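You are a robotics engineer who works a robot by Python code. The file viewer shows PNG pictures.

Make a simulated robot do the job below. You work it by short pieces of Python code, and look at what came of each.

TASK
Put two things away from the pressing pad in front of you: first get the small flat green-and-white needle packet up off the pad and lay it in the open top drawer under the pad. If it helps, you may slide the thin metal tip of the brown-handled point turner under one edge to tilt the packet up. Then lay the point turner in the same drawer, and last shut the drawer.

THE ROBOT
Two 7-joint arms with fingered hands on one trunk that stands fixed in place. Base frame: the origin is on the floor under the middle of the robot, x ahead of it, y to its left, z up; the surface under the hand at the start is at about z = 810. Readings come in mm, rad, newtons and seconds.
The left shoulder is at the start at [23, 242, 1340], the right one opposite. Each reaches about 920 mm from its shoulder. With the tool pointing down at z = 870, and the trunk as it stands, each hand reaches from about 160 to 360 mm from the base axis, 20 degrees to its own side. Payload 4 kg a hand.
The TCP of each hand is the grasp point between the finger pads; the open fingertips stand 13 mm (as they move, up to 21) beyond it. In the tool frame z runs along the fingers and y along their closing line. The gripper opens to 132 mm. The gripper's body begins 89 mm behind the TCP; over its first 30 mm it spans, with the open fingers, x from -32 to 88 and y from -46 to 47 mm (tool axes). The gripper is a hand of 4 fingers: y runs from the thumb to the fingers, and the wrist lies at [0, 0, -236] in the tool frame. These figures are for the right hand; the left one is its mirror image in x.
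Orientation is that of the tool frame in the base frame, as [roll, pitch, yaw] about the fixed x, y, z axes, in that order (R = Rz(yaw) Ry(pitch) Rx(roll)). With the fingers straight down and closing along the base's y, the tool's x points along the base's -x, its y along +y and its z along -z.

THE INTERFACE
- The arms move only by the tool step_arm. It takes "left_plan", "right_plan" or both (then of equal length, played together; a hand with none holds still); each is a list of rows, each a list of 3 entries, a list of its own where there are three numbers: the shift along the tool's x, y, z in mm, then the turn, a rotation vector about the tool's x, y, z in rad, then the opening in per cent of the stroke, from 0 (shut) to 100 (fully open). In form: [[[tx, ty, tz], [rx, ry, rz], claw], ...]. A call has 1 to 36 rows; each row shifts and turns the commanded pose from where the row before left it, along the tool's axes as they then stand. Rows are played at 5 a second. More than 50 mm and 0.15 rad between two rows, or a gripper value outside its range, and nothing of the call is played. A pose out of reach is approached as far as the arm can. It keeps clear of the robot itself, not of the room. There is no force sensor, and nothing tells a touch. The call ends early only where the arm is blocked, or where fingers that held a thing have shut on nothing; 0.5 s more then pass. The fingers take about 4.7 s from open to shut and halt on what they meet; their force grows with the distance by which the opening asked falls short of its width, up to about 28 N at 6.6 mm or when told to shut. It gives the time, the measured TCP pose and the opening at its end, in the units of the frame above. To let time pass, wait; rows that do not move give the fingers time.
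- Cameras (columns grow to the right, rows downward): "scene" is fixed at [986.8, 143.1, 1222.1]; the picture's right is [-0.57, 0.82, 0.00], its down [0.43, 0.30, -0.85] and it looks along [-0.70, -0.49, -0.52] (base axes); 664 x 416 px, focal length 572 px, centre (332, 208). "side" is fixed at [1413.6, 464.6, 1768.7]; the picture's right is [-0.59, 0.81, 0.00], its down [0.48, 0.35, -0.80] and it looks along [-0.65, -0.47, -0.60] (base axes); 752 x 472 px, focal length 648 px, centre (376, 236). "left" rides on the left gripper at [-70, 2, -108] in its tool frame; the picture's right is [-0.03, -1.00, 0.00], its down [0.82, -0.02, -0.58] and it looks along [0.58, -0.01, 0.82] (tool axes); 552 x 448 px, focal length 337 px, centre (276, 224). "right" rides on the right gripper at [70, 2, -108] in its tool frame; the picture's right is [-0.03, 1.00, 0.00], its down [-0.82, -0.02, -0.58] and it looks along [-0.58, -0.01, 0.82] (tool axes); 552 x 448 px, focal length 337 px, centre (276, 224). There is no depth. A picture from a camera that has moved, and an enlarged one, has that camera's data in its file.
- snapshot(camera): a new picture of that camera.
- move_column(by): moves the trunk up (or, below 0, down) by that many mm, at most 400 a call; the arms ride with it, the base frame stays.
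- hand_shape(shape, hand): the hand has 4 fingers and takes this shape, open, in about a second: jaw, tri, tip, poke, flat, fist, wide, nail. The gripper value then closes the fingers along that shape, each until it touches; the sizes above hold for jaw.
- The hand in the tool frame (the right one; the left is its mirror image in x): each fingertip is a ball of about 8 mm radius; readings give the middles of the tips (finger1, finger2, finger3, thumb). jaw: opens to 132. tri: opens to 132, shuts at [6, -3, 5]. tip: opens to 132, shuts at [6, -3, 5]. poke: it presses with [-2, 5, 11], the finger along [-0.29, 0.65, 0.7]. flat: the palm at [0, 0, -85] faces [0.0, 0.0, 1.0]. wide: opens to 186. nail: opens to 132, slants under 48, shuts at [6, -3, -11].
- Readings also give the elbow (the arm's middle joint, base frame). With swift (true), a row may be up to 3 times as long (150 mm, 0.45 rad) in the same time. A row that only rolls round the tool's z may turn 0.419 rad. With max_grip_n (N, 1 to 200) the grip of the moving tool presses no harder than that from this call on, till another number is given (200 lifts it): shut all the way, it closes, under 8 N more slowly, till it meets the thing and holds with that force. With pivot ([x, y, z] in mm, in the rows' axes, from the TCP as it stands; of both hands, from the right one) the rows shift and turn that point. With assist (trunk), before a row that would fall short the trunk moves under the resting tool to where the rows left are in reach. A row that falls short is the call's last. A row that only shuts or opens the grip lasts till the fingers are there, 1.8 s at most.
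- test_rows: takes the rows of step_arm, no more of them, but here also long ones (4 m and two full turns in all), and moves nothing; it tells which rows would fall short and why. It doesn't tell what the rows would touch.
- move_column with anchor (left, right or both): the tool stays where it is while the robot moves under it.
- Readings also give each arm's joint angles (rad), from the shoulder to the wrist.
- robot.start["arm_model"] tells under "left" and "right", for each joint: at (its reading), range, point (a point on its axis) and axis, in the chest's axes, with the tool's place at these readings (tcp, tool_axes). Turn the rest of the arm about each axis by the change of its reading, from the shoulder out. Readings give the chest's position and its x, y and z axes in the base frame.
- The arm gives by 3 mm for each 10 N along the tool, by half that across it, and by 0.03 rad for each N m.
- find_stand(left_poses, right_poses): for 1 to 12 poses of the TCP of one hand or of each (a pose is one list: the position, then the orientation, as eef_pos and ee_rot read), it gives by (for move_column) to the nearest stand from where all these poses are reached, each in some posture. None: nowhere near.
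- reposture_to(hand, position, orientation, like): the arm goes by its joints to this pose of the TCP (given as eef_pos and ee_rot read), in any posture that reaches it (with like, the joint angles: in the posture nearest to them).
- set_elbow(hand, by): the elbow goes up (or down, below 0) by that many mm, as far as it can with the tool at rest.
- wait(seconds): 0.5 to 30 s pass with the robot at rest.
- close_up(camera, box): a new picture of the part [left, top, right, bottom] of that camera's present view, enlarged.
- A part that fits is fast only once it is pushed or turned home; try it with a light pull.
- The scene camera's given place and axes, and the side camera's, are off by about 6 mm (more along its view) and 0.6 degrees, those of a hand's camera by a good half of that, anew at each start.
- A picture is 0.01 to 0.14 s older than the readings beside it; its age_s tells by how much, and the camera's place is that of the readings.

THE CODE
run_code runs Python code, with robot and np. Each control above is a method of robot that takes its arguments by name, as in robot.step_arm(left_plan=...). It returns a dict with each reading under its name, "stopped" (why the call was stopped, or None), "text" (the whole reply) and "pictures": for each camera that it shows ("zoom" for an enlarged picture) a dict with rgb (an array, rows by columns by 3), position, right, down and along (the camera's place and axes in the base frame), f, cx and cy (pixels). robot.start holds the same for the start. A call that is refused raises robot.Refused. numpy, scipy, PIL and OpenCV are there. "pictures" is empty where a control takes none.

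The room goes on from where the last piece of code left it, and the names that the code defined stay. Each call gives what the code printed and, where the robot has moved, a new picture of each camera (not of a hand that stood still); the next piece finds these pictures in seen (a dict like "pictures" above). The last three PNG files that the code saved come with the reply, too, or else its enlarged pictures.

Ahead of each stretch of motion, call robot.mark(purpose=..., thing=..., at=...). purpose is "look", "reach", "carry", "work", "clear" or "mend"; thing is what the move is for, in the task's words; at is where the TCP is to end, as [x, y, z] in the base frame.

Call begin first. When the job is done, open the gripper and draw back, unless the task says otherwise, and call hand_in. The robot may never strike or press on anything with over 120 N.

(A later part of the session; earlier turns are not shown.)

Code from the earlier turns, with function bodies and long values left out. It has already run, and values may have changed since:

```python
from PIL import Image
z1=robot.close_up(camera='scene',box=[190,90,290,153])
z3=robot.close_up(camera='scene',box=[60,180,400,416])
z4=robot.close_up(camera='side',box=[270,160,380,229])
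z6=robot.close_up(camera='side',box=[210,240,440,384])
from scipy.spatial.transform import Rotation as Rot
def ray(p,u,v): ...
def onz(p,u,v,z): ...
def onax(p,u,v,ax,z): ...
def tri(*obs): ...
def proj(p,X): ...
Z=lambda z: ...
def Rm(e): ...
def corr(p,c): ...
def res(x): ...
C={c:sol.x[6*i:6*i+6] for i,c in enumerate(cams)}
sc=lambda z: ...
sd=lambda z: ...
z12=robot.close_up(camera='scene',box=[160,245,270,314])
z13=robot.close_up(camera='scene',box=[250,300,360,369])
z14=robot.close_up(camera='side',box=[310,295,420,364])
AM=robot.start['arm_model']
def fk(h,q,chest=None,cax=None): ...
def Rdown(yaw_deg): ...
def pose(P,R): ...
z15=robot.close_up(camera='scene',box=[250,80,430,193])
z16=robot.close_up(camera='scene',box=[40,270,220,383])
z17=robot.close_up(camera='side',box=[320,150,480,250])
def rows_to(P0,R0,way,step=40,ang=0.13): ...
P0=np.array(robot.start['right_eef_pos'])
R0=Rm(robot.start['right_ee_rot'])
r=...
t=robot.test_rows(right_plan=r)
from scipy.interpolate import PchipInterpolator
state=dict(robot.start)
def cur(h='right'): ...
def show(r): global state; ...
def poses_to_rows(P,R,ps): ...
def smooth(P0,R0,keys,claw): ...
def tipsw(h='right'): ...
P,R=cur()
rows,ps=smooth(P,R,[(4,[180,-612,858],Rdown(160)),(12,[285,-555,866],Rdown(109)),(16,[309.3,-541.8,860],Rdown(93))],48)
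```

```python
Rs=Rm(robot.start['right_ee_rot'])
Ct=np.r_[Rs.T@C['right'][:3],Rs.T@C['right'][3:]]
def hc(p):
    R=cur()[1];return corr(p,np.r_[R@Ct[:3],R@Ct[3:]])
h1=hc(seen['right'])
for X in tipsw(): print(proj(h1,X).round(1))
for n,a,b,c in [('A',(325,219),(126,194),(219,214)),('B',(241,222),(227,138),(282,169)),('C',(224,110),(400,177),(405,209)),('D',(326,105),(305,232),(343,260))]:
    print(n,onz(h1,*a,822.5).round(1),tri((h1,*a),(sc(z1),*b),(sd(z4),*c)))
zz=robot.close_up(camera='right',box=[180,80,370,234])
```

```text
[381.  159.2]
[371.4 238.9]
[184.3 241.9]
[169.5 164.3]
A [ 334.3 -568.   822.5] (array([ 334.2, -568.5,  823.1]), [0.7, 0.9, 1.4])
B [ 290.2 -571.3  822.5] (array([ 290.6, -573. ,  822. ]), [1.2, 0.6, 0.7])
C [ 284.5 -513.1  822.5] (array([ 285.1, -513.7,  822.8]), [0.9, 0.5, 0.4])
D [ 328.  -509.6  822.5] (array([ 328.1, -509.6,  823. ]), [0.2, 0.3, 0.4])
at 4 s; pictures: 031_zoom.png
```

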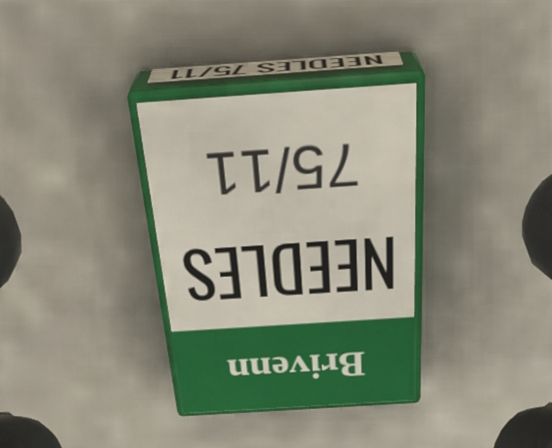

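```python
P,R=cur()
rows,ps=smooth(P,R,[(6,[309.3,-540.7,824.0],Rdown(95.3))],48)
show(robot.step_arm(right_plan=rows))
print(tipsw())
show(robot.step_arm(right_plan=[[[0,0,0],[0,0,0],0]],max_grip_n=10))
print(tipsw())
zz=robot.close_up(camera='scene',box=[180,70,290,139])
```

```text
max step 8.4 max turn 0.009
t: 5.7
left_eef_pos: [395.4, -47.0, 871.1]
left_ee_rot: [-3.141, 0.001, 3.141]
left_grip_width: 132.0
left_shape: jaw
left_fingertips: [[-18.1, 73.6, 5.1], [18.2, 74.4, 5.3], [18.0, -74.2, 5.5], [-17.6, -73.6, 5.2]]
left_joint angles: [0.382, -0.133, -0.74, 1.566, 0.164, -1.925, 2.365]
left_elbow: [167.1, 175.3, 1024.4]
right_eef_pos: [310.7, -542.4, 825.9]
right_ee_rot: [-3.139, 0.0, 1.662]
right_grip_width: 63.7
right_shape: jaw
right_fingertips: [[18.7, 38.8, 4.8], [-18.3, 40.4, 4.9], [-18.0, -40.4, 5.0], [18.2, -39.5, 5.8]]
right_joint angles: [-0.021, 0.316, 0.597, 1.686, 0.288, -1.831, -0.628]
right_elbow: [36.4, -369.7, 1009.9]
right joints allow a turn about the tool's z of: [4.887, -3.142]
trunk travel left (down, up): [-566.0, 190.0]
chest position: [3.7, -0.8, 1339.1]
chest axes: [[0.9999, -0.0001, -0.0121], [0.0001, 1.0, 0.0001], [0.0121, -0.0001, 0.9999]]
[[ 347.62307239 -520.24506707  820.99942129]
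 [ 352.58601853 -556.94558912  820.89527338]
 [ 272.09452636 -564.00587951  821.00475989]
 [ 269.69171956 -527.87455259  820.2024292 ]]
t: 7.3
left_eef_pos: [395.4, -46.9, 871.1]
left_ee_rot: [-3.141, 0.001, 3.141]
left_grip_width: 132.0
left_shape: jaw
left_fingertips: [[-18.1, 73.6, 5.1], [18.2, 74.4, 5.3], [18.0, -74.2, 5.5], [-17.6, -73.6, 5.2]]
left_joint angles: [0.382, -0.133, -0.74, 1.566, 0.164, -1.925, 2.365]
left_elbow: [167.1, 175.3, 1024.4]
right_eef_pos: [310.7, -542.5, 826.0]
right_ee_rot: [-3.139, 0.002, 1.662]
right_grip_width: 40.9
right_shape: jaw
right_fingertips: [[17.5, 27.3, 5.1], [-17.7, 27.2, 4.3], [-18.4, -28.0, 5.1], [18.6, -28.7, 5.6]]
right_joint angles: [-0.021, 0.316, 0.597, 1.686, 0.288, -1.831, -0.628]
right_elbow: [37.8, -369.9, 1009.1]
right joints allow a turn about the tool's z of: [4.887, -3.142]
trunk travel left (down, up): [-566.0, 190.0]
chest position: [3.7, -0.8, 1339.1]
chest axes: [[0.9999, -0.0001, -0.0121], [0.0001, 1.0, 0.0001], [0.0121, -0.0001, 0.9999]]
[[ 336.28037012 -522.59786915  820.79424814]
 [ 339.38861983 -557.65882669  821.66490307]
 [ 284.48003345 -563.38486245  821.00942139]
 [ 280.4118921  -526.60357871  820.43723897]]
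at 7 s; pictures: scene, right, side, 034_zoom.png
```

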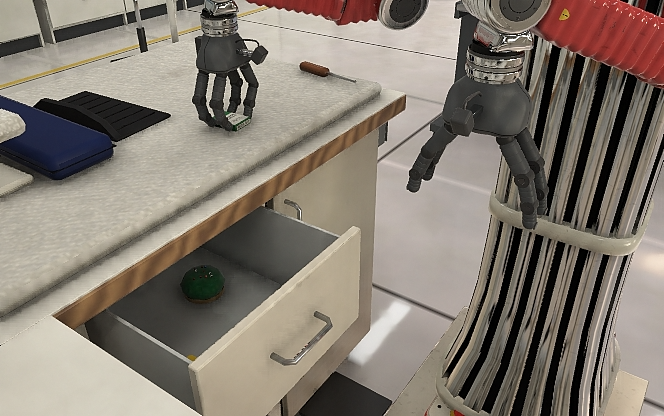

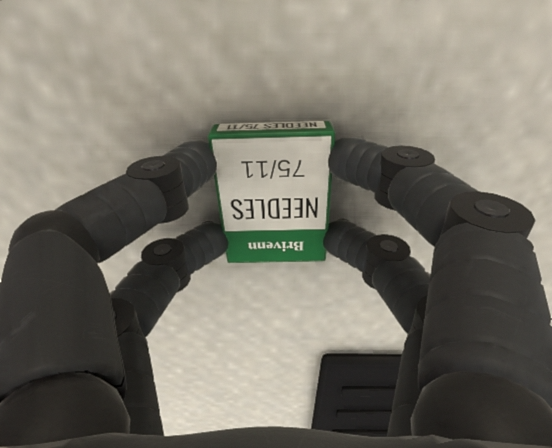

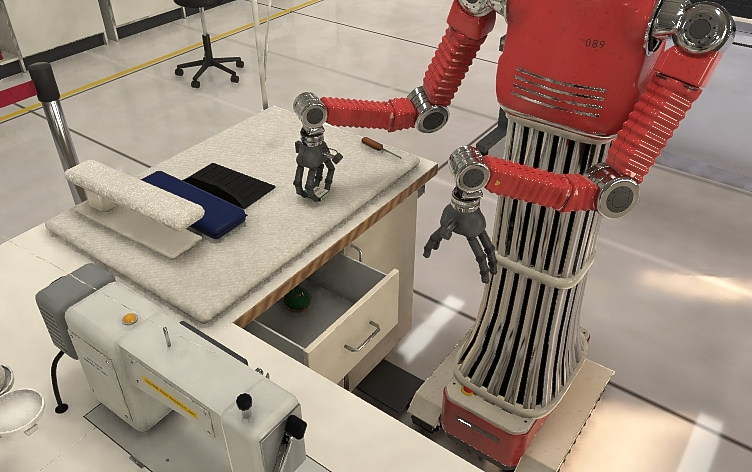

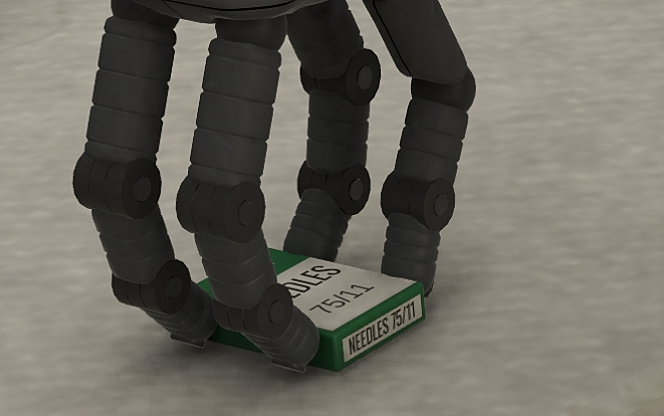

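```python
P,R=cur()
robot.mark(purpose='carry',thing='needle packet',at=[500,-320,578])
rows,ps=smooth(P,R,[(7,P+[0,0,40],R)],0)
show(robot.step_arm(right_plan=rows))
zz=robot.close_up(camera='scene',box=[180,60,290,129])
```

```text
max step 8.5 max turn 0.0
t: 9.1
left_eef_pos: [395.3, -47.0, 871.2]
left_ee_rot: [-3.141, 0.001, 3.141]
left_grip_width: 132.0
left_shape: jaw
left_fingertips: [[-18.1, 73.6, 5.1], [18.2, 74.4, 5.3], [18.0, -74.2, 5.5], [-17.6, -73.6, 5.2]]
left_joint angles: [0.382, -0.133, -0.74, 1.566, 0.164, -1.925, 2.365]
left_elbow: [167.1, 175.3, 1024.4]
right_eef_pos: [310.2, -540.8, 866.6]
right_ee_rot: [-3.139, 0.002, 1.662]
right_grip_width: 40.9
right_shape: jaw
right_fingertips: [[17.5, 27.3, 5.1], [-17.7, 27.2, 4.3], [-18.4, -28.0, 5.1], [18.6, -28.7, 5.6]]
right_joint angles: [-0.009, 0.34, 0.611, 1.78, 0.311, -1.946, -0.607]
right_elbow: [40.6, -378.3, 1013.4]
right joints allow a turn about the tool's z of: [4.887, -3.142]
trunk travel left (down, up): [-566.0, 190.0]
chest position: [3.6, -0.8, 1339.1]
chest axes: [[0.9999, 0.0, -0.012], [0.0, 1.0, 0.0001], [0.012, -0.0001, 0.9999]]
at 9 s; pictures: scene, right, side, 037_zoom.png
```

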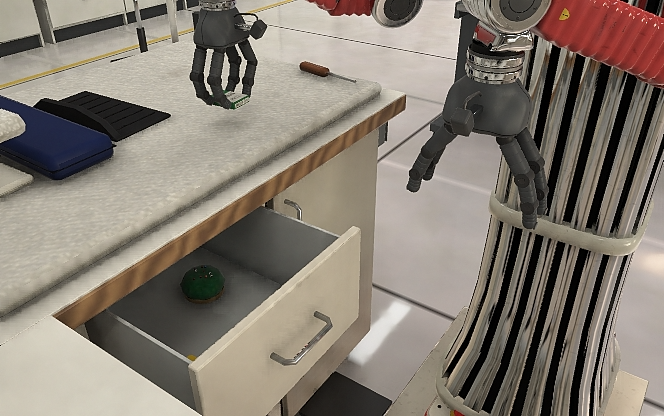

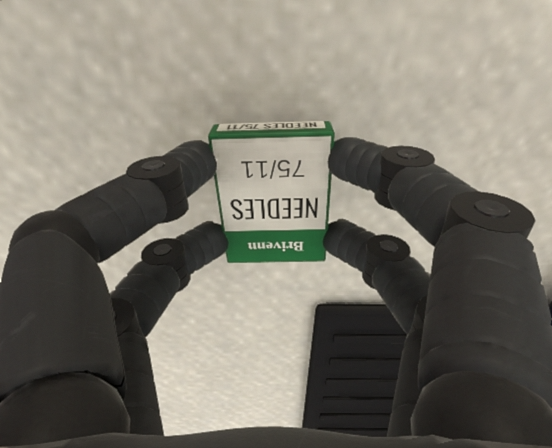

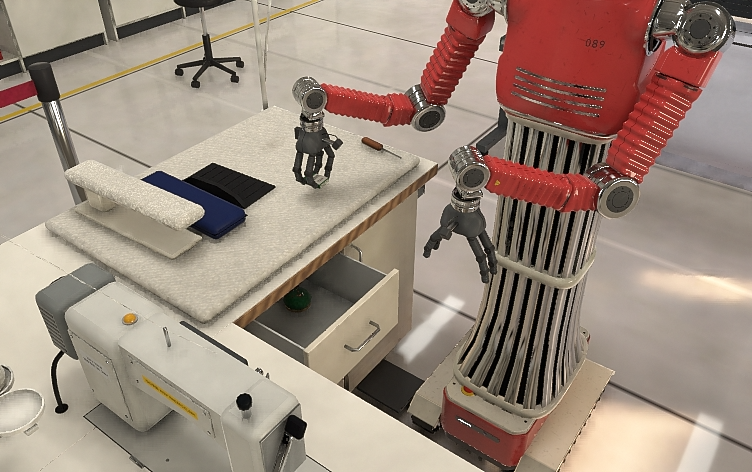

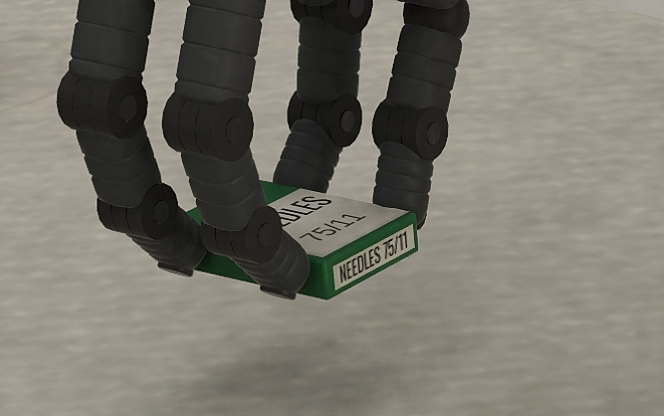

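```python
h2=hc(seen['right']);P,R=cur()
# knuckle places in the tool frame (finger 1)
for a,b in [((489,207),(260,131)),((405,155),(269,240))]:
    X,e=tri((h2,*a),(sc(zz),*b));print('knuckle',(R.T@(X-P)).round(1),e)
rows,ps=smooth(P,R,[(12,[455,-335,860],Rdown(118))],0)
t=robot.test_rows(right_plan=rows);print(t['text'])
if 'every row' in t['text']:
    show(robot.step_arm(right_plan=rows))
    zd=robot.close_up(camera='right',box=[90,0,460,300])
```

```text
knuckle [ 31.7  46.8 -44.7] [2.0, 2.0]
knuckle [27.2 41.  -9.9] [0.6, 0.6]
max step 31.2 max turn 0.049
every row is in reach
right fingertips at the last pose, as now bent (base frame): [[471.0, -307.0, 855.0], [488.0, -339.0, 855.0], [439.0, -365.0, 855.0], [422.0, -333.0, 854.0]]
t: 11.9
left_eef_pos: [395.5, -47.3, 870.1]
left_ee_rot: [-3.141, 0.001, 3.141]
left_grip_width: 132.0
left_shape: jaw
left_fingertips: [[-18.1, 73.6, 5.1], [18.2, 74.4, 5.3], [18.0, -74.2, 5.5], [-17.6, -73.6, 5.2]]
left_joint angles: [0.382, -0.133, -0.74, 1.567, 0.164, -1.927, 2.365]
left_elbow: [167.1, 175.3, 1024.4]
right_eef_pos: [455.8, -334.6, 859.7]
right_ee_rot: [3.142, 0.0, 2.059]
right_grip_width: 40.9
right_shape: jaw
right_fingertips: [[17.5, 27.3, 5.1], [-17.7, 27.2, 4.3], [-18.4, -28.0, 5.1], [18.6, -28.7, 5.6]]
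right_joint angles: [0.267, 0.159, 0.105, 1.665, 0.134, -1.936, -0.581]
right_elbow: [142.9, -302.5, 1009.7]
right joints allow a turn about the tool's z of: [1.571, -3.142]
trunk travel left (down, up): [-566.0, 190.0]
chest position: [3.9, -0.6, 1338.3]
chest axes: [[0.9999, 0.0, -0.0123], [0.0, 1.0, 0.0], [0.0123, 0.0, 0.9999]]
at 12 s; pictures: scene, right, side, 041_zoom.png
```

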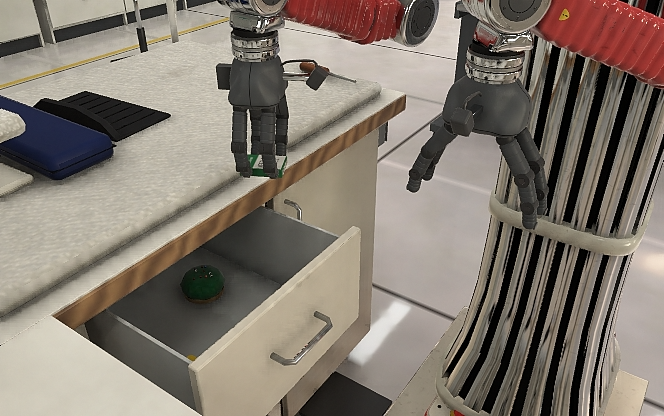

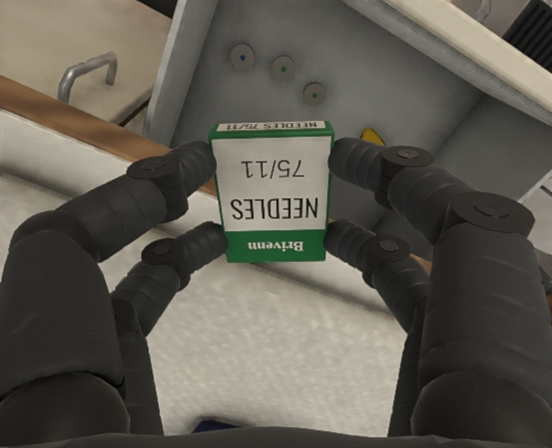

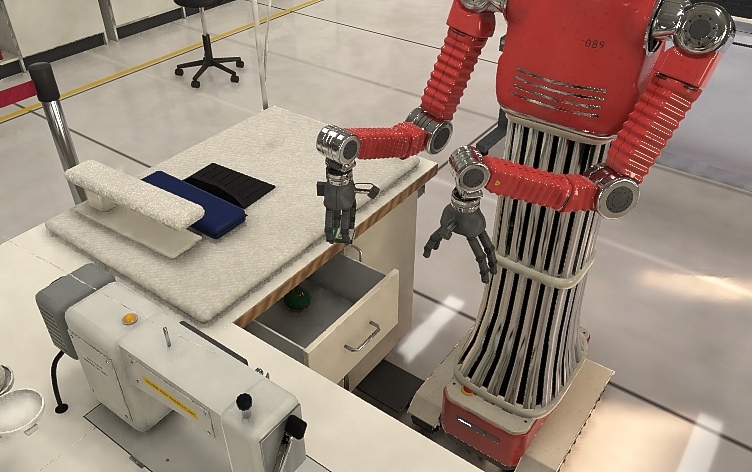

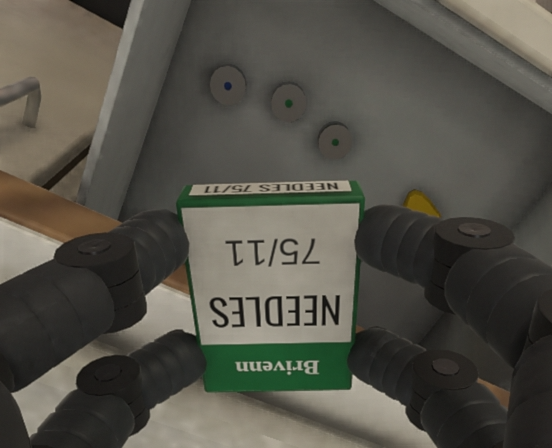

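```python
h3=hc(seen['right']);hd=hc(Z(zd))
za=robot.close_up(camera='right',box=[290,0,552,212]);ha=hc(Z(za))
zb=robot.close_up(camera='right',box=[120,0,350,187]);hb=hc(Z(zb))
for a in [(228,86),(289,103),(335,142)]: print('bobbin',onz(hd,*a,574).round(1))
print('chalk',onz(hd,412,191,568).round(1),onz(hd,438,213,568).round(1))
print('table edge',onz(h3,0,106,780).round(1),onz(h3,100,146,780).round(1),onz(h3,212,194,780).round(1))
import cv2
def ortho(p,z,x0,x1,y0,y1,s=2):
    xs=np.arange(x0,x1,1/s);ys=np.arange(y1,y0,-1/s)
    X,Y=np.meshgrid(xs,ys);D=np.stack([X,Y,np.full_like(X,z)],-1)-p['position']
    zc=D@p['along'];u=p['cx']+p['f']*(D@p['right'])/zc;v=p['cy']+p['f']*(D@p['down'])/zc
    im=cv2.remap(np.ascontiguousarray(p['rgb']),(u-.5).astype('f4'),(v-.5).astype('f4'),cv2.INTER_CUBIC)
    for x in range(int(np.ceil(x0/50))*50,x1,50):
        cv2.line(im,(int((x-x0)*s),0),(int((x-x0)*s),im.shape[0]),(255,80,80),1);cv2.putText(im,str(x),(int((x-x0)*s)+2,12),0,.4,(255,255,0),1)
    for y in range(int(np.ceil(y0/50))*50,y1,50):
        cv2.line(im,(0,int((y1-y)*s)),(im.shape[1],int((y1-y)*s)),(255,80,80),1);cv2.putText(im,str(y),(2,int((y1-y)*s)-2),0,.4,(255,255,0),1)
    return im
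Image.fromarray(ortho(h3,562,340,740,-480,-210)).save('o.png')
Image.fromarray(ha['rgb']).save('a.png');Image.fromarray(hb['rgb']).save('b.png')
```

```text
bobbin [ 420.6 -343.1  574. ]
bobbin [ 464.5 -333.6  574. ]
bobbin [ 508.1 -342.3  574. ]
chalk [ 584.7 -348.5  568. ] [ 615.  -354.2  568. ]
table edge [ 313.  -387.6  780. ] [ 366.2 -386.8  780. ] [ 436.4 -388.   780. ]
at 12 s; pictures: o.png, a.png, b.png
```

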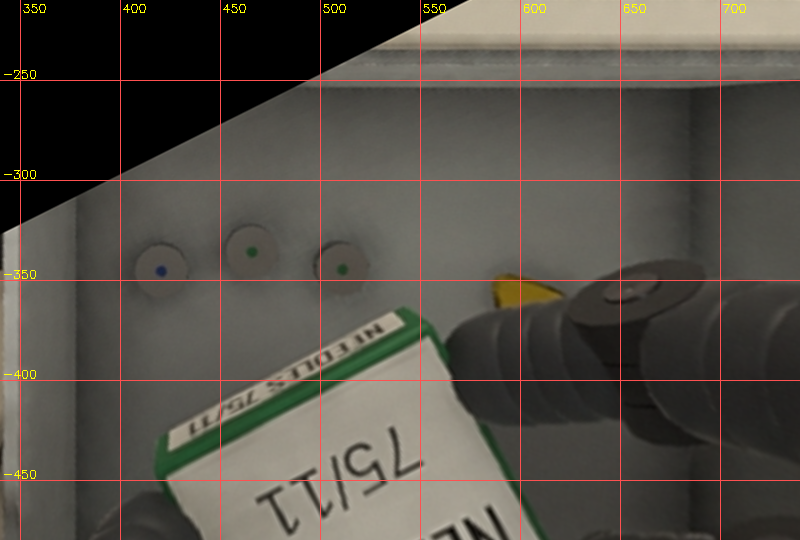

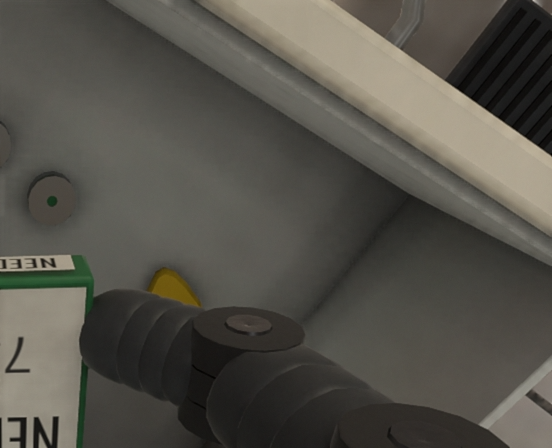

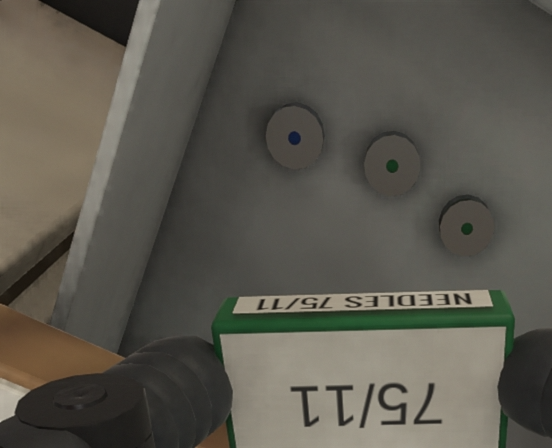

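```python
print('front inner', onz(ha,196,0,728).round(1),onz(ha,551,243,728).round(1),'outer',onz(ha,335,0,728).round(1),onz(ha,551,160,728).round(1),'inner wall top',onz(ha,155,0,716).round(1),onz(ha,551,262,716).round(1),'floor',onz(ha,107,0,562).round(1),onz(ha,410,195,562).round(1))
P,R=cur()
rows,ps=smooth(P,R,[(12,[557,-321,795],Rdown(180))],0)
t=robot.test_rows(right_plan=rows);print(t['text'])
if 'every row' in t['text']:
    show(robot.step_arm(right_plan=rows))
    show(robot.move_column(by=-60))
```

```text
front inner [ 484.2 -249.3  728. ] [ 633.1 -251.2  728. ] outer [ 519.3 -231.8  728. ] [ 610.4 -233.3  728. ] inner wall top [ 476.4 -253.7  716. ] [ 649.4 -254.9  716. ] floor [ 487.6 -252.9  562. ] [ 685.2 -253.8  562. ]
max step 15.0 max turn 0.134
every row is in reach
right fingertips at the last pose, as now bent (base frame): [[539.0, -295.0, 790.0], [575.0, -295.0, 790.0], [575.0, -350.0, 790.0], [539.0, -350.0, 790.0]]
t: 14.7
left_eef_pos: [395.6, -47.2, 870.0]
left_ee_rot: [-3.141, -0.001, 3.141]
left_grip_width: 132.0
left_shape: jaw
left_fingertips: [[-18.1, 73.6, 5.1], [18.2, 74.4, 5.3], [18.0, -74.2, 5.5], [-17.6, -73.6, 5.2]]
left_joint angles: [0.382, -0.133, -0.74, 1.567, 0.164, -1.927, 2.365]
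left_elbow: [167.1, 175.3, 1024.4]
right_eef_pos: [557.3, -322.2, 793.5]
right_ee_rot: [3.141, -0.002, 3.139]
right_grip_width: 40.9
right_shape: jaw
right_fingertips: [[17.5, 27.3, 5.1], [-17.7, 27.2, 4.3], [-18.4, -28.0, 5.1], [18.6, -28.7, 5.6]]
right_joint angles: [0.576, 0.279, -0.25, 1.038, 0.367, -1.555, -1.504]
right_elbow: [228.5, -329.5, 1067.3]
right joints allow a turn about the tool's z of: [5.061, -1.745]
trunk travel left (down, up): [-566.0, 190.0]
chest position: [4.4, 0.3, 1337.0]
chest axes: [[0.9999, 0.0, -0.0126], [0.0, 1.0, 0.0], [0.0126, 0.0, 0.9999]]
t: 16.0
left_eef_pos: [396.6, -46.6, 812.3]
left_ee_rot: [-3.141, 0.001, 3.141]
left_grip_width: 132.0
left_shape: jaw
left_fingertips: [[-18.1, 73.6, 5.1], [18.2, 74.4, 5.3], [18.0, -74.2, 5.5], [-17.6, -73.6, 5.2]]
left_joint angles: [0.389, -0.133, -0.744, 1.583, 0.161, -1.934, 2.368]
left_elbow: [169.0, 175.8, 964.5]
right_eef_pos: [556.7, -322.4, 736.1]
right_ee_rot: [-3.14, 0.002, 3.139]
right_grip_width: 40.9
right_shape: jaw
right_fingertips: [[17.5, 27.3, 5.1], [-17.7, 27.2, 4.3], [-18.4, -28.0, 5.1], [18.6, -28.7, 5.6]]
right_joint angles: [0.606, 0.372, -0.421, 1.07, 0.524, -1.525, -1.407]
right_elbow: [233.2, -358.2, 1015.1]
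trunk travel left (down, up): [-506.0, 250.0]
chest position: [6.6, 1.2, 1279.1]
chest axes: [[0.9997, 0.0, -0.0264], [0.0, 1.0, -0.0001], [0.0264, 0.0001, 0.9997]]
at 16 s; pictures: scene, right, left, side
```

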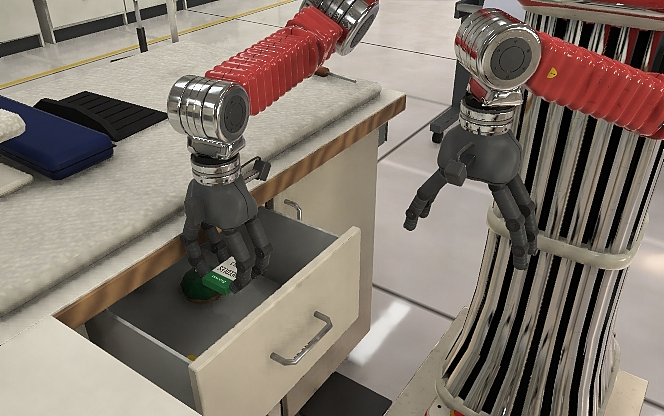

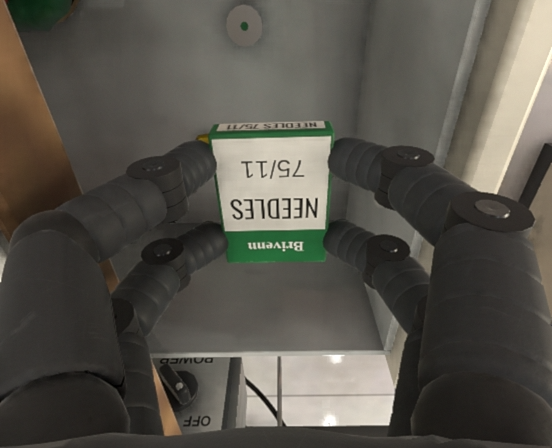

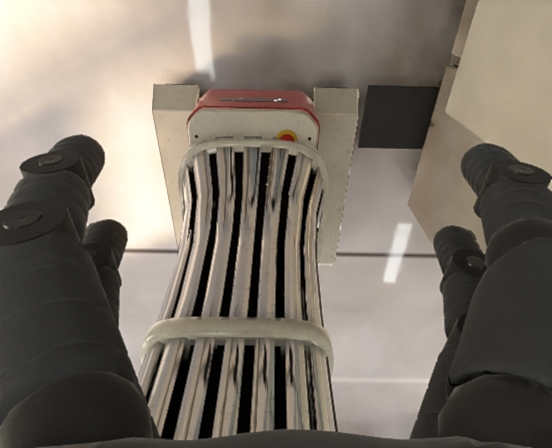

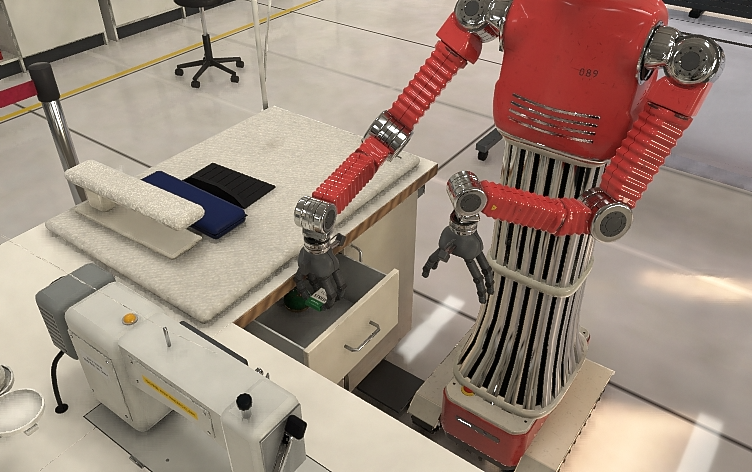

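```python
h4=hc(seen['right'])
print('bobbin3',tri((h4,244.5,26.5),(hb,467,229)))
print('chalk tip',onz(h4,197,137,566).round(1))
print('floor/front',onz(h4,378,0,562).round(1),onz(h4,359,130,562).round(1),'table edge',onz(h4,0,15,780).round(1),'front inner top',onz(h4,505,0,728).round(1),onz(h4,484,0,716).round(1))
show(robot.move_column(by=-110))
```

```text
bobbin3 (array([ 508.5, -343.3,  572.8]), [0.6, 0.6])
chalk tip [ 589.1 -391.6  566. ]
floor/front [ 495.8 -250.6  562. ] [ 588.3 -253.3  562. ] table edge [ 487.8 -364.9  780. ] front inner top [ 490.6 -255.7  728. ] [ 490.9 -255.6  716. ]
t: 17.9
left_eef_pos: [396.0, -47.9, 701.7]
left_ee_rot: [-3.141, 0.001, 3.141]
left_grip_width: 132.0
left_shape: jaw
left_fingertips: [[-18.1, 73.6, 5.1], [18.2, 74.4, 5.3], [18.0, -74.2, 5.5], [-17.6, -73.6, 5.2]]
left_joint angles: [0.407, -0.131, -0.752, 1.628, 0.141, -1.953, 2.375]
left_elbow: [172.5, 177.5, 843.9]
right_eef_pos: [556.9, -322.7, 626.3]
right_ee_rot: [-3.14, 0.002, 3.139]
right_grip_width: 40.9
right_shape: jaw
right_fingertips: [[17.5, 27.3, 5.1], [-17.7, 27.2, 4.3], [-18.4, -28.0, 5.1], [18.6, -28.7, 5.6]]
right_joint angles: [0.639, 0.443, -0.517, 1.15, 0.618, -1.517, -1.333]
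right_elbow: [236.1, -381.5, 906.5]
trunk travel left (down, up): [-396.0, 360.0]
chest position: [21.0, -0.9, 1169.1]
chest axes: [[0.9969, 0.0, -0.078], [0.0, 1.0, -0.0001], [0.078, 0.0001, 0.9969]]
at 18 s; pictures: scene, right, left, side
```

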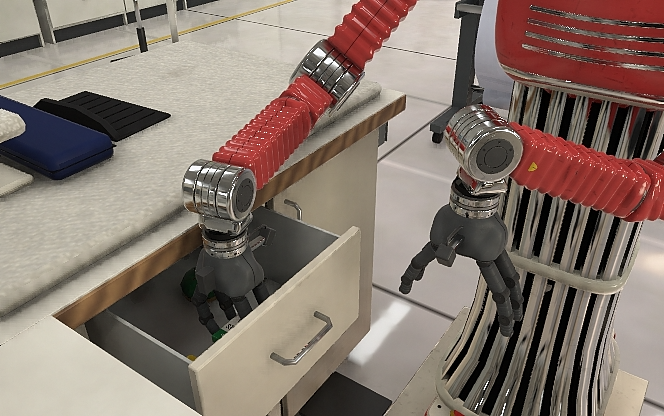

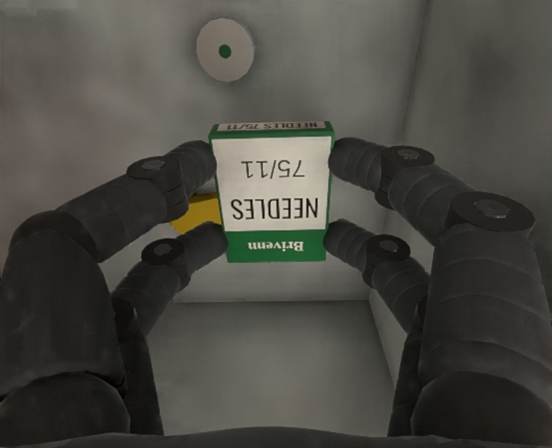

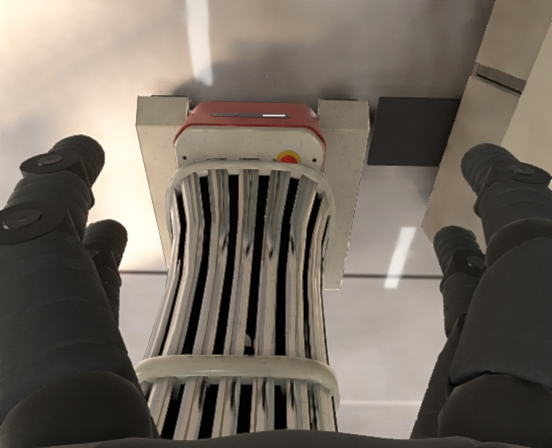

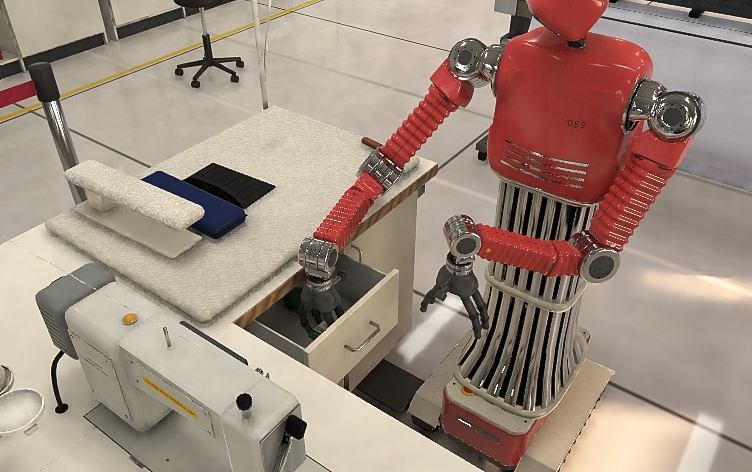

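```python
h5=hc(seen['right'])
print('bobbin3',tri((h4,244.5,26.5),(hb,467,229),(h5,225,51)),'edge',onz(h5,228,81,573).round(1),onz(h5,255,50,573).round(1))
print('floor corner',tri((h5,369,300),(ha,410,195)))
for z in (559,562,565):
    print(z,'front junction',onz(h5,428,0,z).round(1),onz(h5,403,130,z).round(1),'near junction',onz(h5,200,302,z).round(1),onz(h5,369,300,z).round(1),onz(ha,410,195,z).round(1),onz(ha,310,315,z).round(1))
print('chalk',onz(h5,218,197,567).round(1),onz(h5,190,202,567).round(1),onz(h5,170,222,567).round(1))
P,R=cur()
for a in [(208,137),(335,131),(326,260),(227,262)]: print('packet',onz(h5,*a,P[2]-3.3).round(1))
zc=robot.close_up(camera='right',box=[130,0,430,243])
ze=robot.close_up(camera='right',box=[160,180,420,391])
rows,ps=smooth(P,R,[(8,[556,-321,577.5],R)],0)
print(robot.test_rows(right_plan=rows)['text'])
```

```text
bobbin3 (array([ 508.3, -342.9,  572.6]), [0.8, 0.6, 0.8]) edge [ 520.  -342.2  573. ] [ 507.8 -329.3  573. ]
floor corner (array([ 691.2, -252.4,  551.2]), [1.2, 1.2])
559 front junction [ 492.4 -254.1  559. ] [ 549.9 -254.   559. ] near junction [ 680.3 -382.6  559. ] [ 681.4 -254.5  559. ] [ 687.1 -253.7  559. ] [ 686.4 -332.7  559. ]
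562 front junction [ 492.2 -255.3  562. ] [ 548.8 -255.1  562. ] near junction [ 677.  -381.5  562. ] [ 678.  -255.6  562. ] [ 685.2 -253.8  562. ] [ 684.5 -332.2  562. ]
565 front junction [ 492.1 -256.4  565. ] [ 547.7 -256.2  565. ] near junction [ 673.6 -380.4  565. ] [ 674.7 -256.8  565. ] [ 683.2 -254.   565. ] [ 682.6 -331.8  565. ]
chalk [ 583.7 -355.6  567. ] [ 586.6 -372.2  567. ] [ 600.4 -386.8  567. ]
packet [ 527.  -343.9  623. ]
packet [ 526.  -300.8  623. ]
packet [ 583.7 -300.4  623. ]
packet [ 583.7 -343.7  623. ]
max step 9.0 max turn 0.0
every row is in reach
right fingertips at the last pose, as now bent (base frame): [[538.0, -294.0, 571.0], [574.0, -294.0, 571.0], [574.0, -349.0, 571.0], [538.0, -349.0, 571.0]]
at 18 s; pictures: scene, side, 051_zoom.png, 052_zoom.png
```

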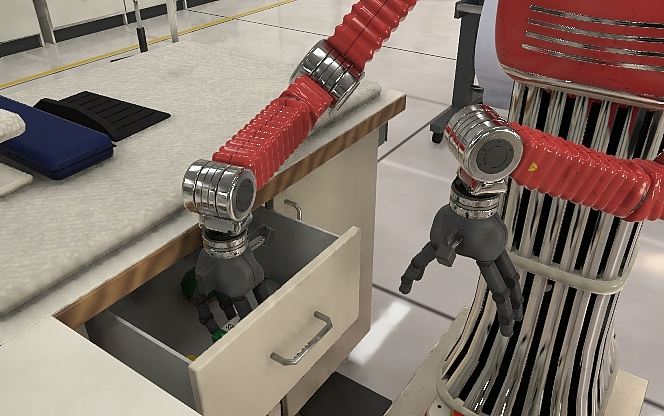

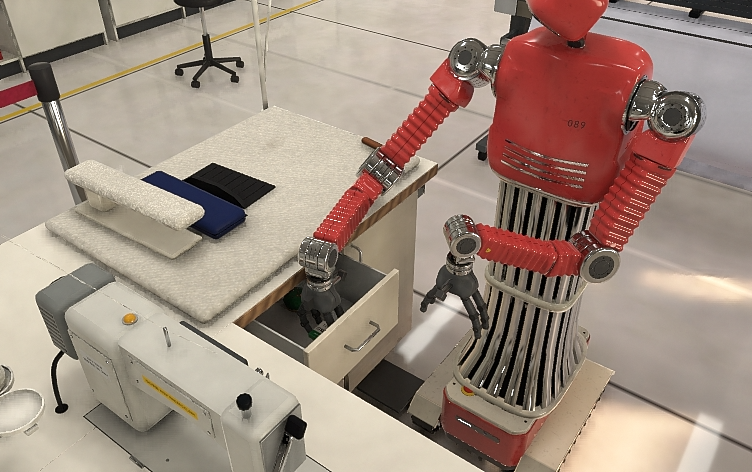

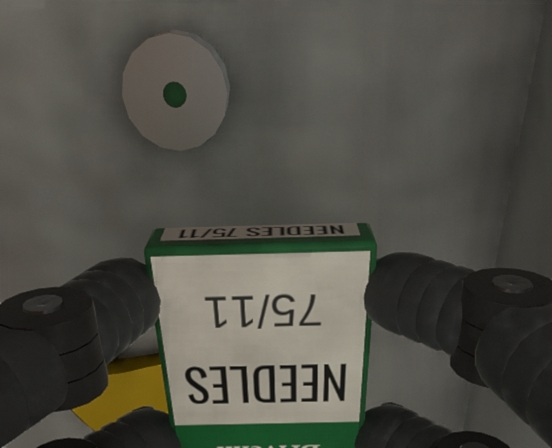

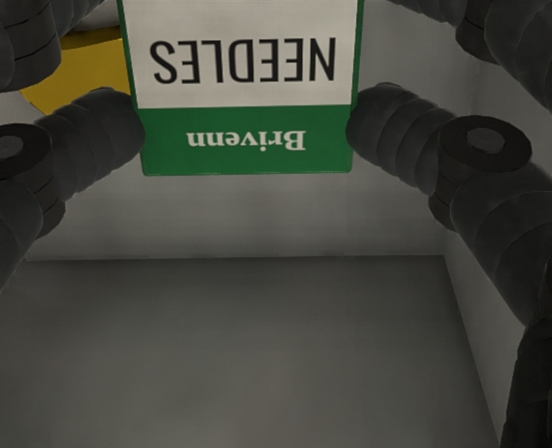

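```python
he=hc(Z(ze))
def line_y(obs):
    A=[];b=[]
    for p,u,v in obs:
        o,d=ray(p,u,v);n=np.array([d[2],-d[0]]);n/=np.linalg.norm(n);A.append(n);b.append(n@o[[0,2]])
    A=np.array(A);b=np.array(b);x=np.linalg.lstsq(A,b,rcond=None)[0];return x.round(1),(A@x-b).round(1)
g=h4['rgb'].mean(2);print([ (v,round(g[v,300:320].mean())) for v in range(346,360)])
print([ (v,round(g[v,240:320].mean())) for v in range(262,280)])
print('near wall top inner',line_y([(h4,310,351),(sc(z16),400,240),(sc(z3),200,279),(sd(z6),230,309)]))
print('near junction',line_y([(he,230,258.5),(ha,360,255)]))
print('far junction',line_y([(hb,233,10),(hb,128,345),(sc(z12),245,14),(sc(z12),600,181),(sd(z6),472,208)]))
for x in (684,686,688,690): print(x,onax(he,230,258.5,0,x).round(1),onax(ha,360,255,0,x).round(1))
```

```text
[(346, 108), (347, 108), (348, 109), (349, 107), (350, 120), (351, 156), (352, 174), (353, 174), (354, 173), (355, 176), (356, 185), (357, 186), (358, 184), (359, 184)]
[(262, 78), (263, 78), (264, 80), (265, 80), (266, 80), (267, 80), (268, 80), (269, 79), (270, 79), (271, 79), (272, 79), (273, 79), (274, 79), (275, 80), (276, 80), (277, 80), (278, 80), (279, 80)]
near wall top inner (array([686.2, 708. ]), array([-0. ,  0.6, -0.4, -0.1]))
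near junction (array([694. , 547.7]), array([0., 0.]))
far junction (array([379.3, 561.1]), array([-1.7,  1.7,  0.2,  0.6, -0.9]))
684 [ 684.  -330.8  556.7] [ 684.  -291.   563.3]
686 [ 686.  -330.9  554.9] [ 686.  -291.2  560.2]
688 [ 688.  -331.1  553.1] [ 688.  -291.3  557.1]
690 [ 690.  -331.2  551.3] [ 690.  -291.5  554. ]
at 18 s; pictures: none, as the robot has not moved
```

```python
P,R=cur()
rows,ps=smooth(P,R,[(4,[556,-320.5,590],R),(9,[556,-320.5,572.5],R)],0)
show(robot.step_arm(right_plan=rows))
```

```text
max step 12.2 max turn 0.0
t: 20.1
left_eef_pos: [395.6, -46.4, 700.5]
left_ee_rot: [-3.141, -0.001, 3.141]
left_grip_width: 132.0
left_shape: jaw
left_fingertips: [[-18.1, 73.6, 5.1], [18.2, 74.4, 5.3], [18.0, -74.2, 5.5], [-17.6, -73.6, 5.2]]
left_joint angles: [0.407, -0.129, -0.75, 1.628, 0.143, -1.951, 2.374]
left_elbow: [172.5, 177.5, 843.9]
right_eef_pos: [555.5, -319.9, 570.6]
right_ee_rot: [-3.14, 0.0, 3.139]
right_grip_width: 40.9
right_shape: jaw
right_fingertips: [[17.5, 27.3, 5.1], [-17.7, 27.2, 4.3], [-18.4, -28.0, 5.1], [18.6, -28.7, 5.6]]
right_joint angles: [0.648, 0.38, -0.541, 0.955, 0.592, -1.363, -1.388]
right_elbow: [242.3, -359.1, 900.7]
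right joints allow a turn about the tool's z of: [5.061, -1.745]
trunk travel left (down, up): [-396.0, 360.0]
chest position: [21.3, -1.1, 1169.0]
chest axes: [[0.9969, 0.0, -0.0784], [0.0, 1.0, 0.0001], [0.0784, -0.0001, 0.9969]]
at 20 s; pictures: scene, right, side
```

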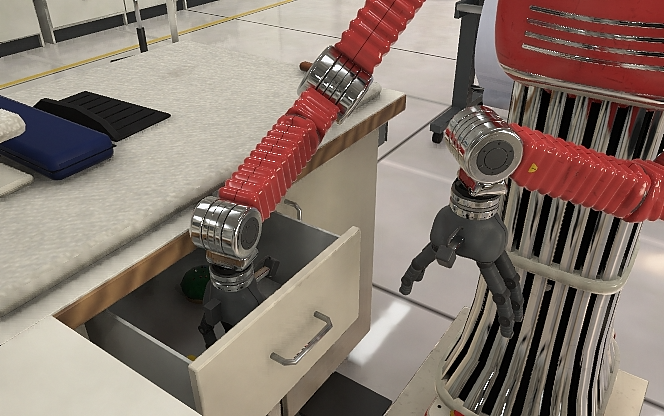

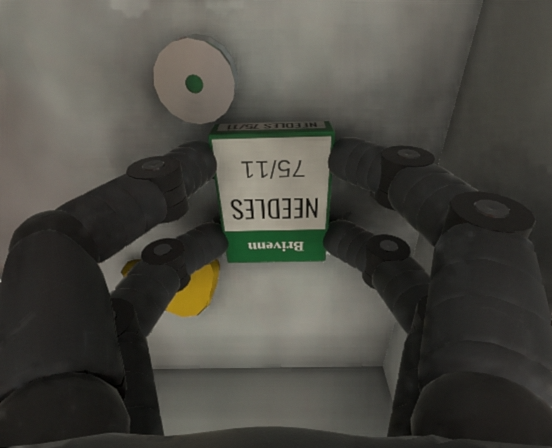

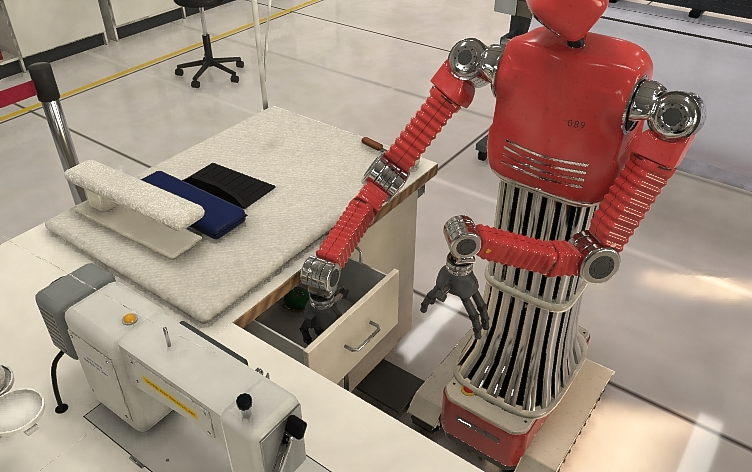

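```python
h6=hc(seen['right'])
g=h6['rgb'].mean(2);print([ (v,round(g[v,265:285].mean())) for v in range(362,374)])
g=h5['rgb'].mean(2);print([ (v,round(g[v,265:285].mean())) for v in range(296,308)])
print('near junction',line_y([(he,230,258.5),(h6,275,368)]),line_y([(he,230,258.5),(h6,275,368),(ha,360,255)]))
print('corner',tri((he,444,255),(h6,383,366)))
print('bobbin',tri((h6,194,83.5),(h5,225,51)),tri((h6,194,83.5),(h5,225,51),(hb,467,229)))
zf=robot.close_up(camera='right',box=[130,20,400,239])
```

```text
[(362, 103), (363, 100), (364, 96), (365, 95), (366, 90), (367, 77), (368, 66), (369, 71), (370, 72), (371, 73), (372, 73), (373, 77)]
[(296, 84), (297, 81), (298, 79), (299, 79), (300, 78), (301, 56), (302, 48), (303, 53), (304, 55), (305, 57), (306, 60), (307, 62)]
near junction (array([689.4, 551.8]), array([0., 0.])) (array([692.6, 549.5]), array([-0.4,  0.3,  0.2]))
corner (array([ 691.6, -251.5,  550. ]), [0.4, 0.4])
bobbin (array([ 508.1, -343.1,  568.4]), [0.4, 0.4]) (array([ 507.9, -342.4,  572.7]), [1.0, 0.3, 1.0])
at 20 s; pictures: 057_zoom.png
```

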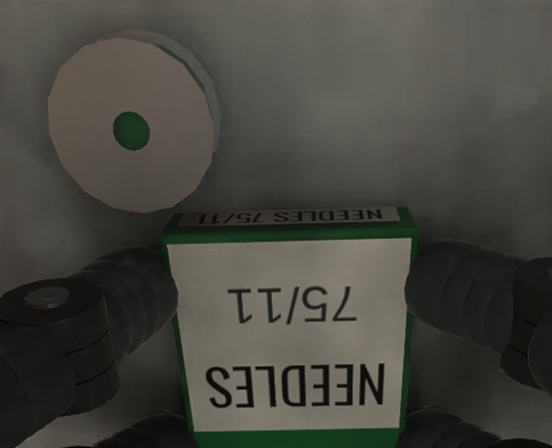

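```python
def brief(r):
    state.update({k:v for k,v in r.items() if k!='pictures'})
    print('t',r['t'],'stopped',r['stopped'],r['right_eef_pos'],r['right_ee_rot'],'w',r['right_grip_width'],'\n tips',r['right_fingertips'],'\n q',r['right_joint angles'],'elbow',r['right_elbow'],'chest',r['chest position'],'left',r['left_eef_pos'])
brief(robot.step_arm(right_plan=[[[0,0,1.5],[0,0,0],0],[[0,0,1.3],[0,0,0],0]]))
robot.mark(purpose='clear',thing='needle packet',at=[556,-321,795])
brief(robot.step_arm(right_plan=[[[0,0,0],[0,0,0],39]]))
s1=robot.snapshot(camera='right');h7=hc(s1['pictures']['right']);Image.fromarray(h7['rgb']).save('rel.png')
P,R=cur()
rows,ps=smooth(P,R,[(5,[556,-321,626],R)],39)
brief(robot.step_arm(right_plan=rows))
```

```text
t 20.8 stopped None [555.4, -319.7, 570.3] [-3.14, 0.0, 3.141] w 40.9 
 tips [[17.5, 27.3, 5.1], [-18.0, 27.2, 4.4], [-18.4, -28.0, 5.1], [18.6, -28.7, 5.6]] 
 q [0.649, 0.379, -0.543, 0.948, 0.59, -1.358, -1.389] elbow [242.7, -360.2, 899.7] chest [21.2, -0.9, 1169.1] left [395.6, -46.3, 700.5]
t 22.3 stopped None [554.0, -319.5, 568.3] [3.141, 0.0, 3.139] w 50.7 
 tips [[17.9, 31.6, 4.8], [-18.2, 33.1, 5.1], [-17.7, -33.0, 4.7], [18.4, -32.9, 5.1]] 
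 q [0.648, 0.379, -0.541, 0.946, 0.592, -1.356, -1.391] elbow [242.7, -360.2, 899.7] chest [21.3, -1.0, 1169.0] left [395.6, -46.3, 700.4]
max step 17.1 max turn 0.0
t 23.7 stopped None [558.1, -322.5, 625.8] [-3.14, 0.0, 3.139] w 52.0 
 tips [[17.9, 33.6, 4.9], [-18.2, 33.1, 5.1], [-18.4, -33.7, 5.3], [18.0, -34.1, 5.0]] 
 q [0.641, 0.443, -0.52, 1.148, 0.618, -1.517, -1.332] elbow [236.1, -377.1, 907.9] chest [21.3, -1.0, 1169.0] left [395.6, -46.3, 700.4]
at 24 s; pictures: scene, right, side, rel.png
```

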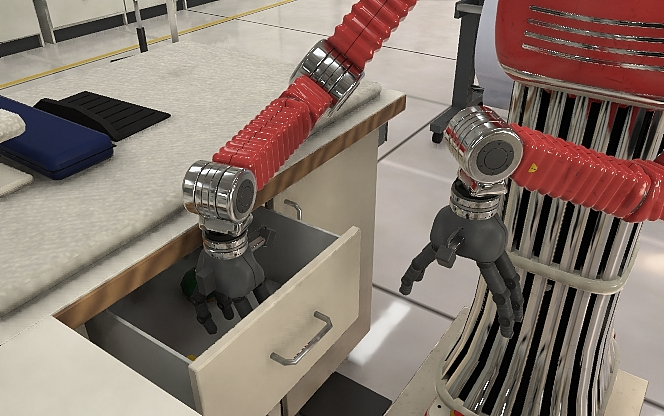

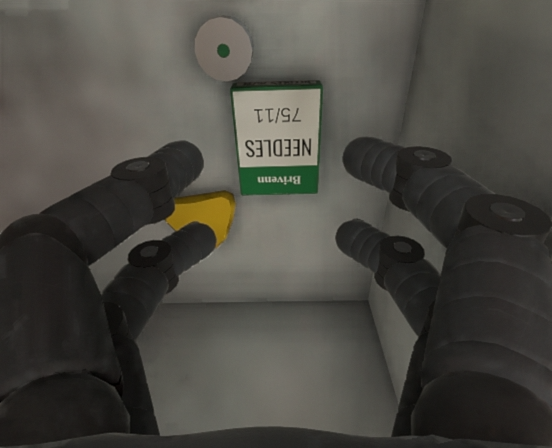

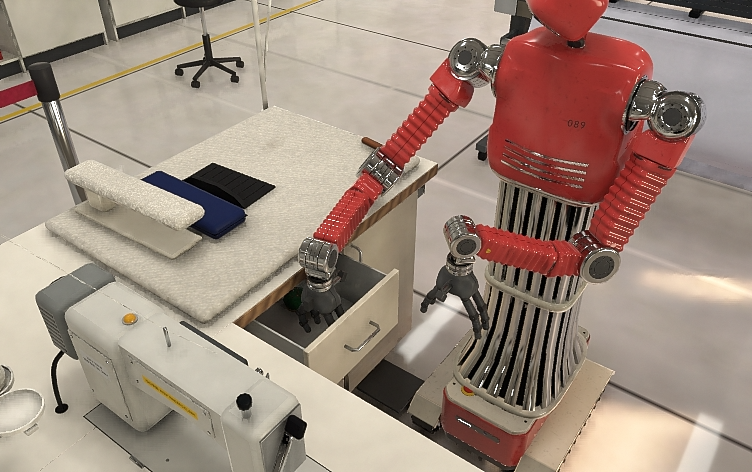

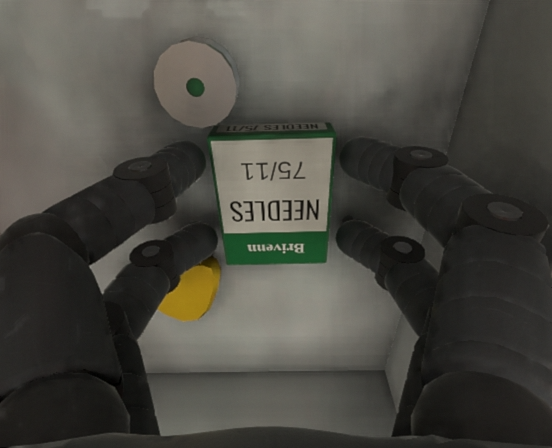

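```python
h8=hc(seen['right'])
print('cushion edge',onz(h4,79,3,575).round(1),onz(sc(z12),262,318,560).round(1),'chalk',[onz(h8,*a,561).round(0) for a in [(232,192),(176,200),(167,218)]])
P,R=cur()
robot.mark(purpose='clear',thing='needle packet',at=[552,-320,848])
rows,ps=smooth(P,R,[(4,[552,-320,678],R)],34)
brief(robot.step_arm(right_plan=rows))
r=robot.move_column(by=170);brief(r)
P,R=cur()
if r['stopped'] is None and P[2]>840:
    rows,ps=smooth(P,R,[(21,[6,-574,866],Rdown(82.7))],34)
    t=robot.test_rows(right_plan=rows);print(t['text'])
    if 'every row' in t['text']:
        robot.mark(purpose='reach',thing='point turner',at=[6,-574,828])
        brief(robot.step_arm(right_plan=rows))
```

```text
cushion edge [ 491.3 -452.7  575. ] [ 483.7 -474.5  560. ] chalk [array([ 584., -349.,  561.]), array([ 588., -383.,  561.]), array([ 601., -391.,  561.])]
max step 18.1 max turn 0.0
t 24.9 stopped None [550.4, -319.2, 679.2] [-3.14, 0.0, 3.139] w 45.0 
 tips [[18.4, 29.5, 5.8], [-18.1, 30.9, 5.2], [-18.0, -30.2, 5.3], [18.2, -30.5, 5.2]] 
 q [0.635, 0.496, -0.494, 1.332, 0.651, -1.658, -1.269] elbow [230.5, -394.0, 915.6] chest [21.3, -1.1, 1169.0] left [395.6, -46.4, 700.4]
t 27.6 stopped None [551.2, -319.4, 848.3] [3.141, 0.0, 3.141] w 45.2 
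 tips [[18.4, 29.5, 5.8], [-18.1, 30.9, 5.2], [-18.0, -30.2, 5.3], [18.2, -30.5, 5.2]] 
 q [0.658, 0.515, -0.614, 1.234, 0.731, -1.592, -1.251] elbow [234.2, -400.0, 1102.2] chest [4.6, -1.0, 1339.2] left [396.1, -46.6, 869.8]
max step 43.0 max turn 0.121
every row is in reach
right fingertips at the last pose, as now bent (base frame): [[38.0, -560.0, 860.0], [35.0, -595.0, 860.0], [-26.0, -588.0, 860.0], [-21.0, -552.0, 860.0]]
t 32.4 stopped None [6.2, -573.7, 866.3] [3.138, 0.0, 1.447] w 45.8 
 tips [[18.4, 29.5, 5.8], [-18.1, 30.9, 5.2], [-18.0, -30.2, 5.3], [18.2, -30.5, 5.2]] 
 q [-0.913, 0.241, 1.009, 2.044, 0.853, -1.564, -0.548] elbow [-234.1, -350.4, 1125.5] chest [3.0, 0.3, 1339.8] left [395.3, -46.7, 870.6]
at 32 s; pictures: scene, right, left, side
```

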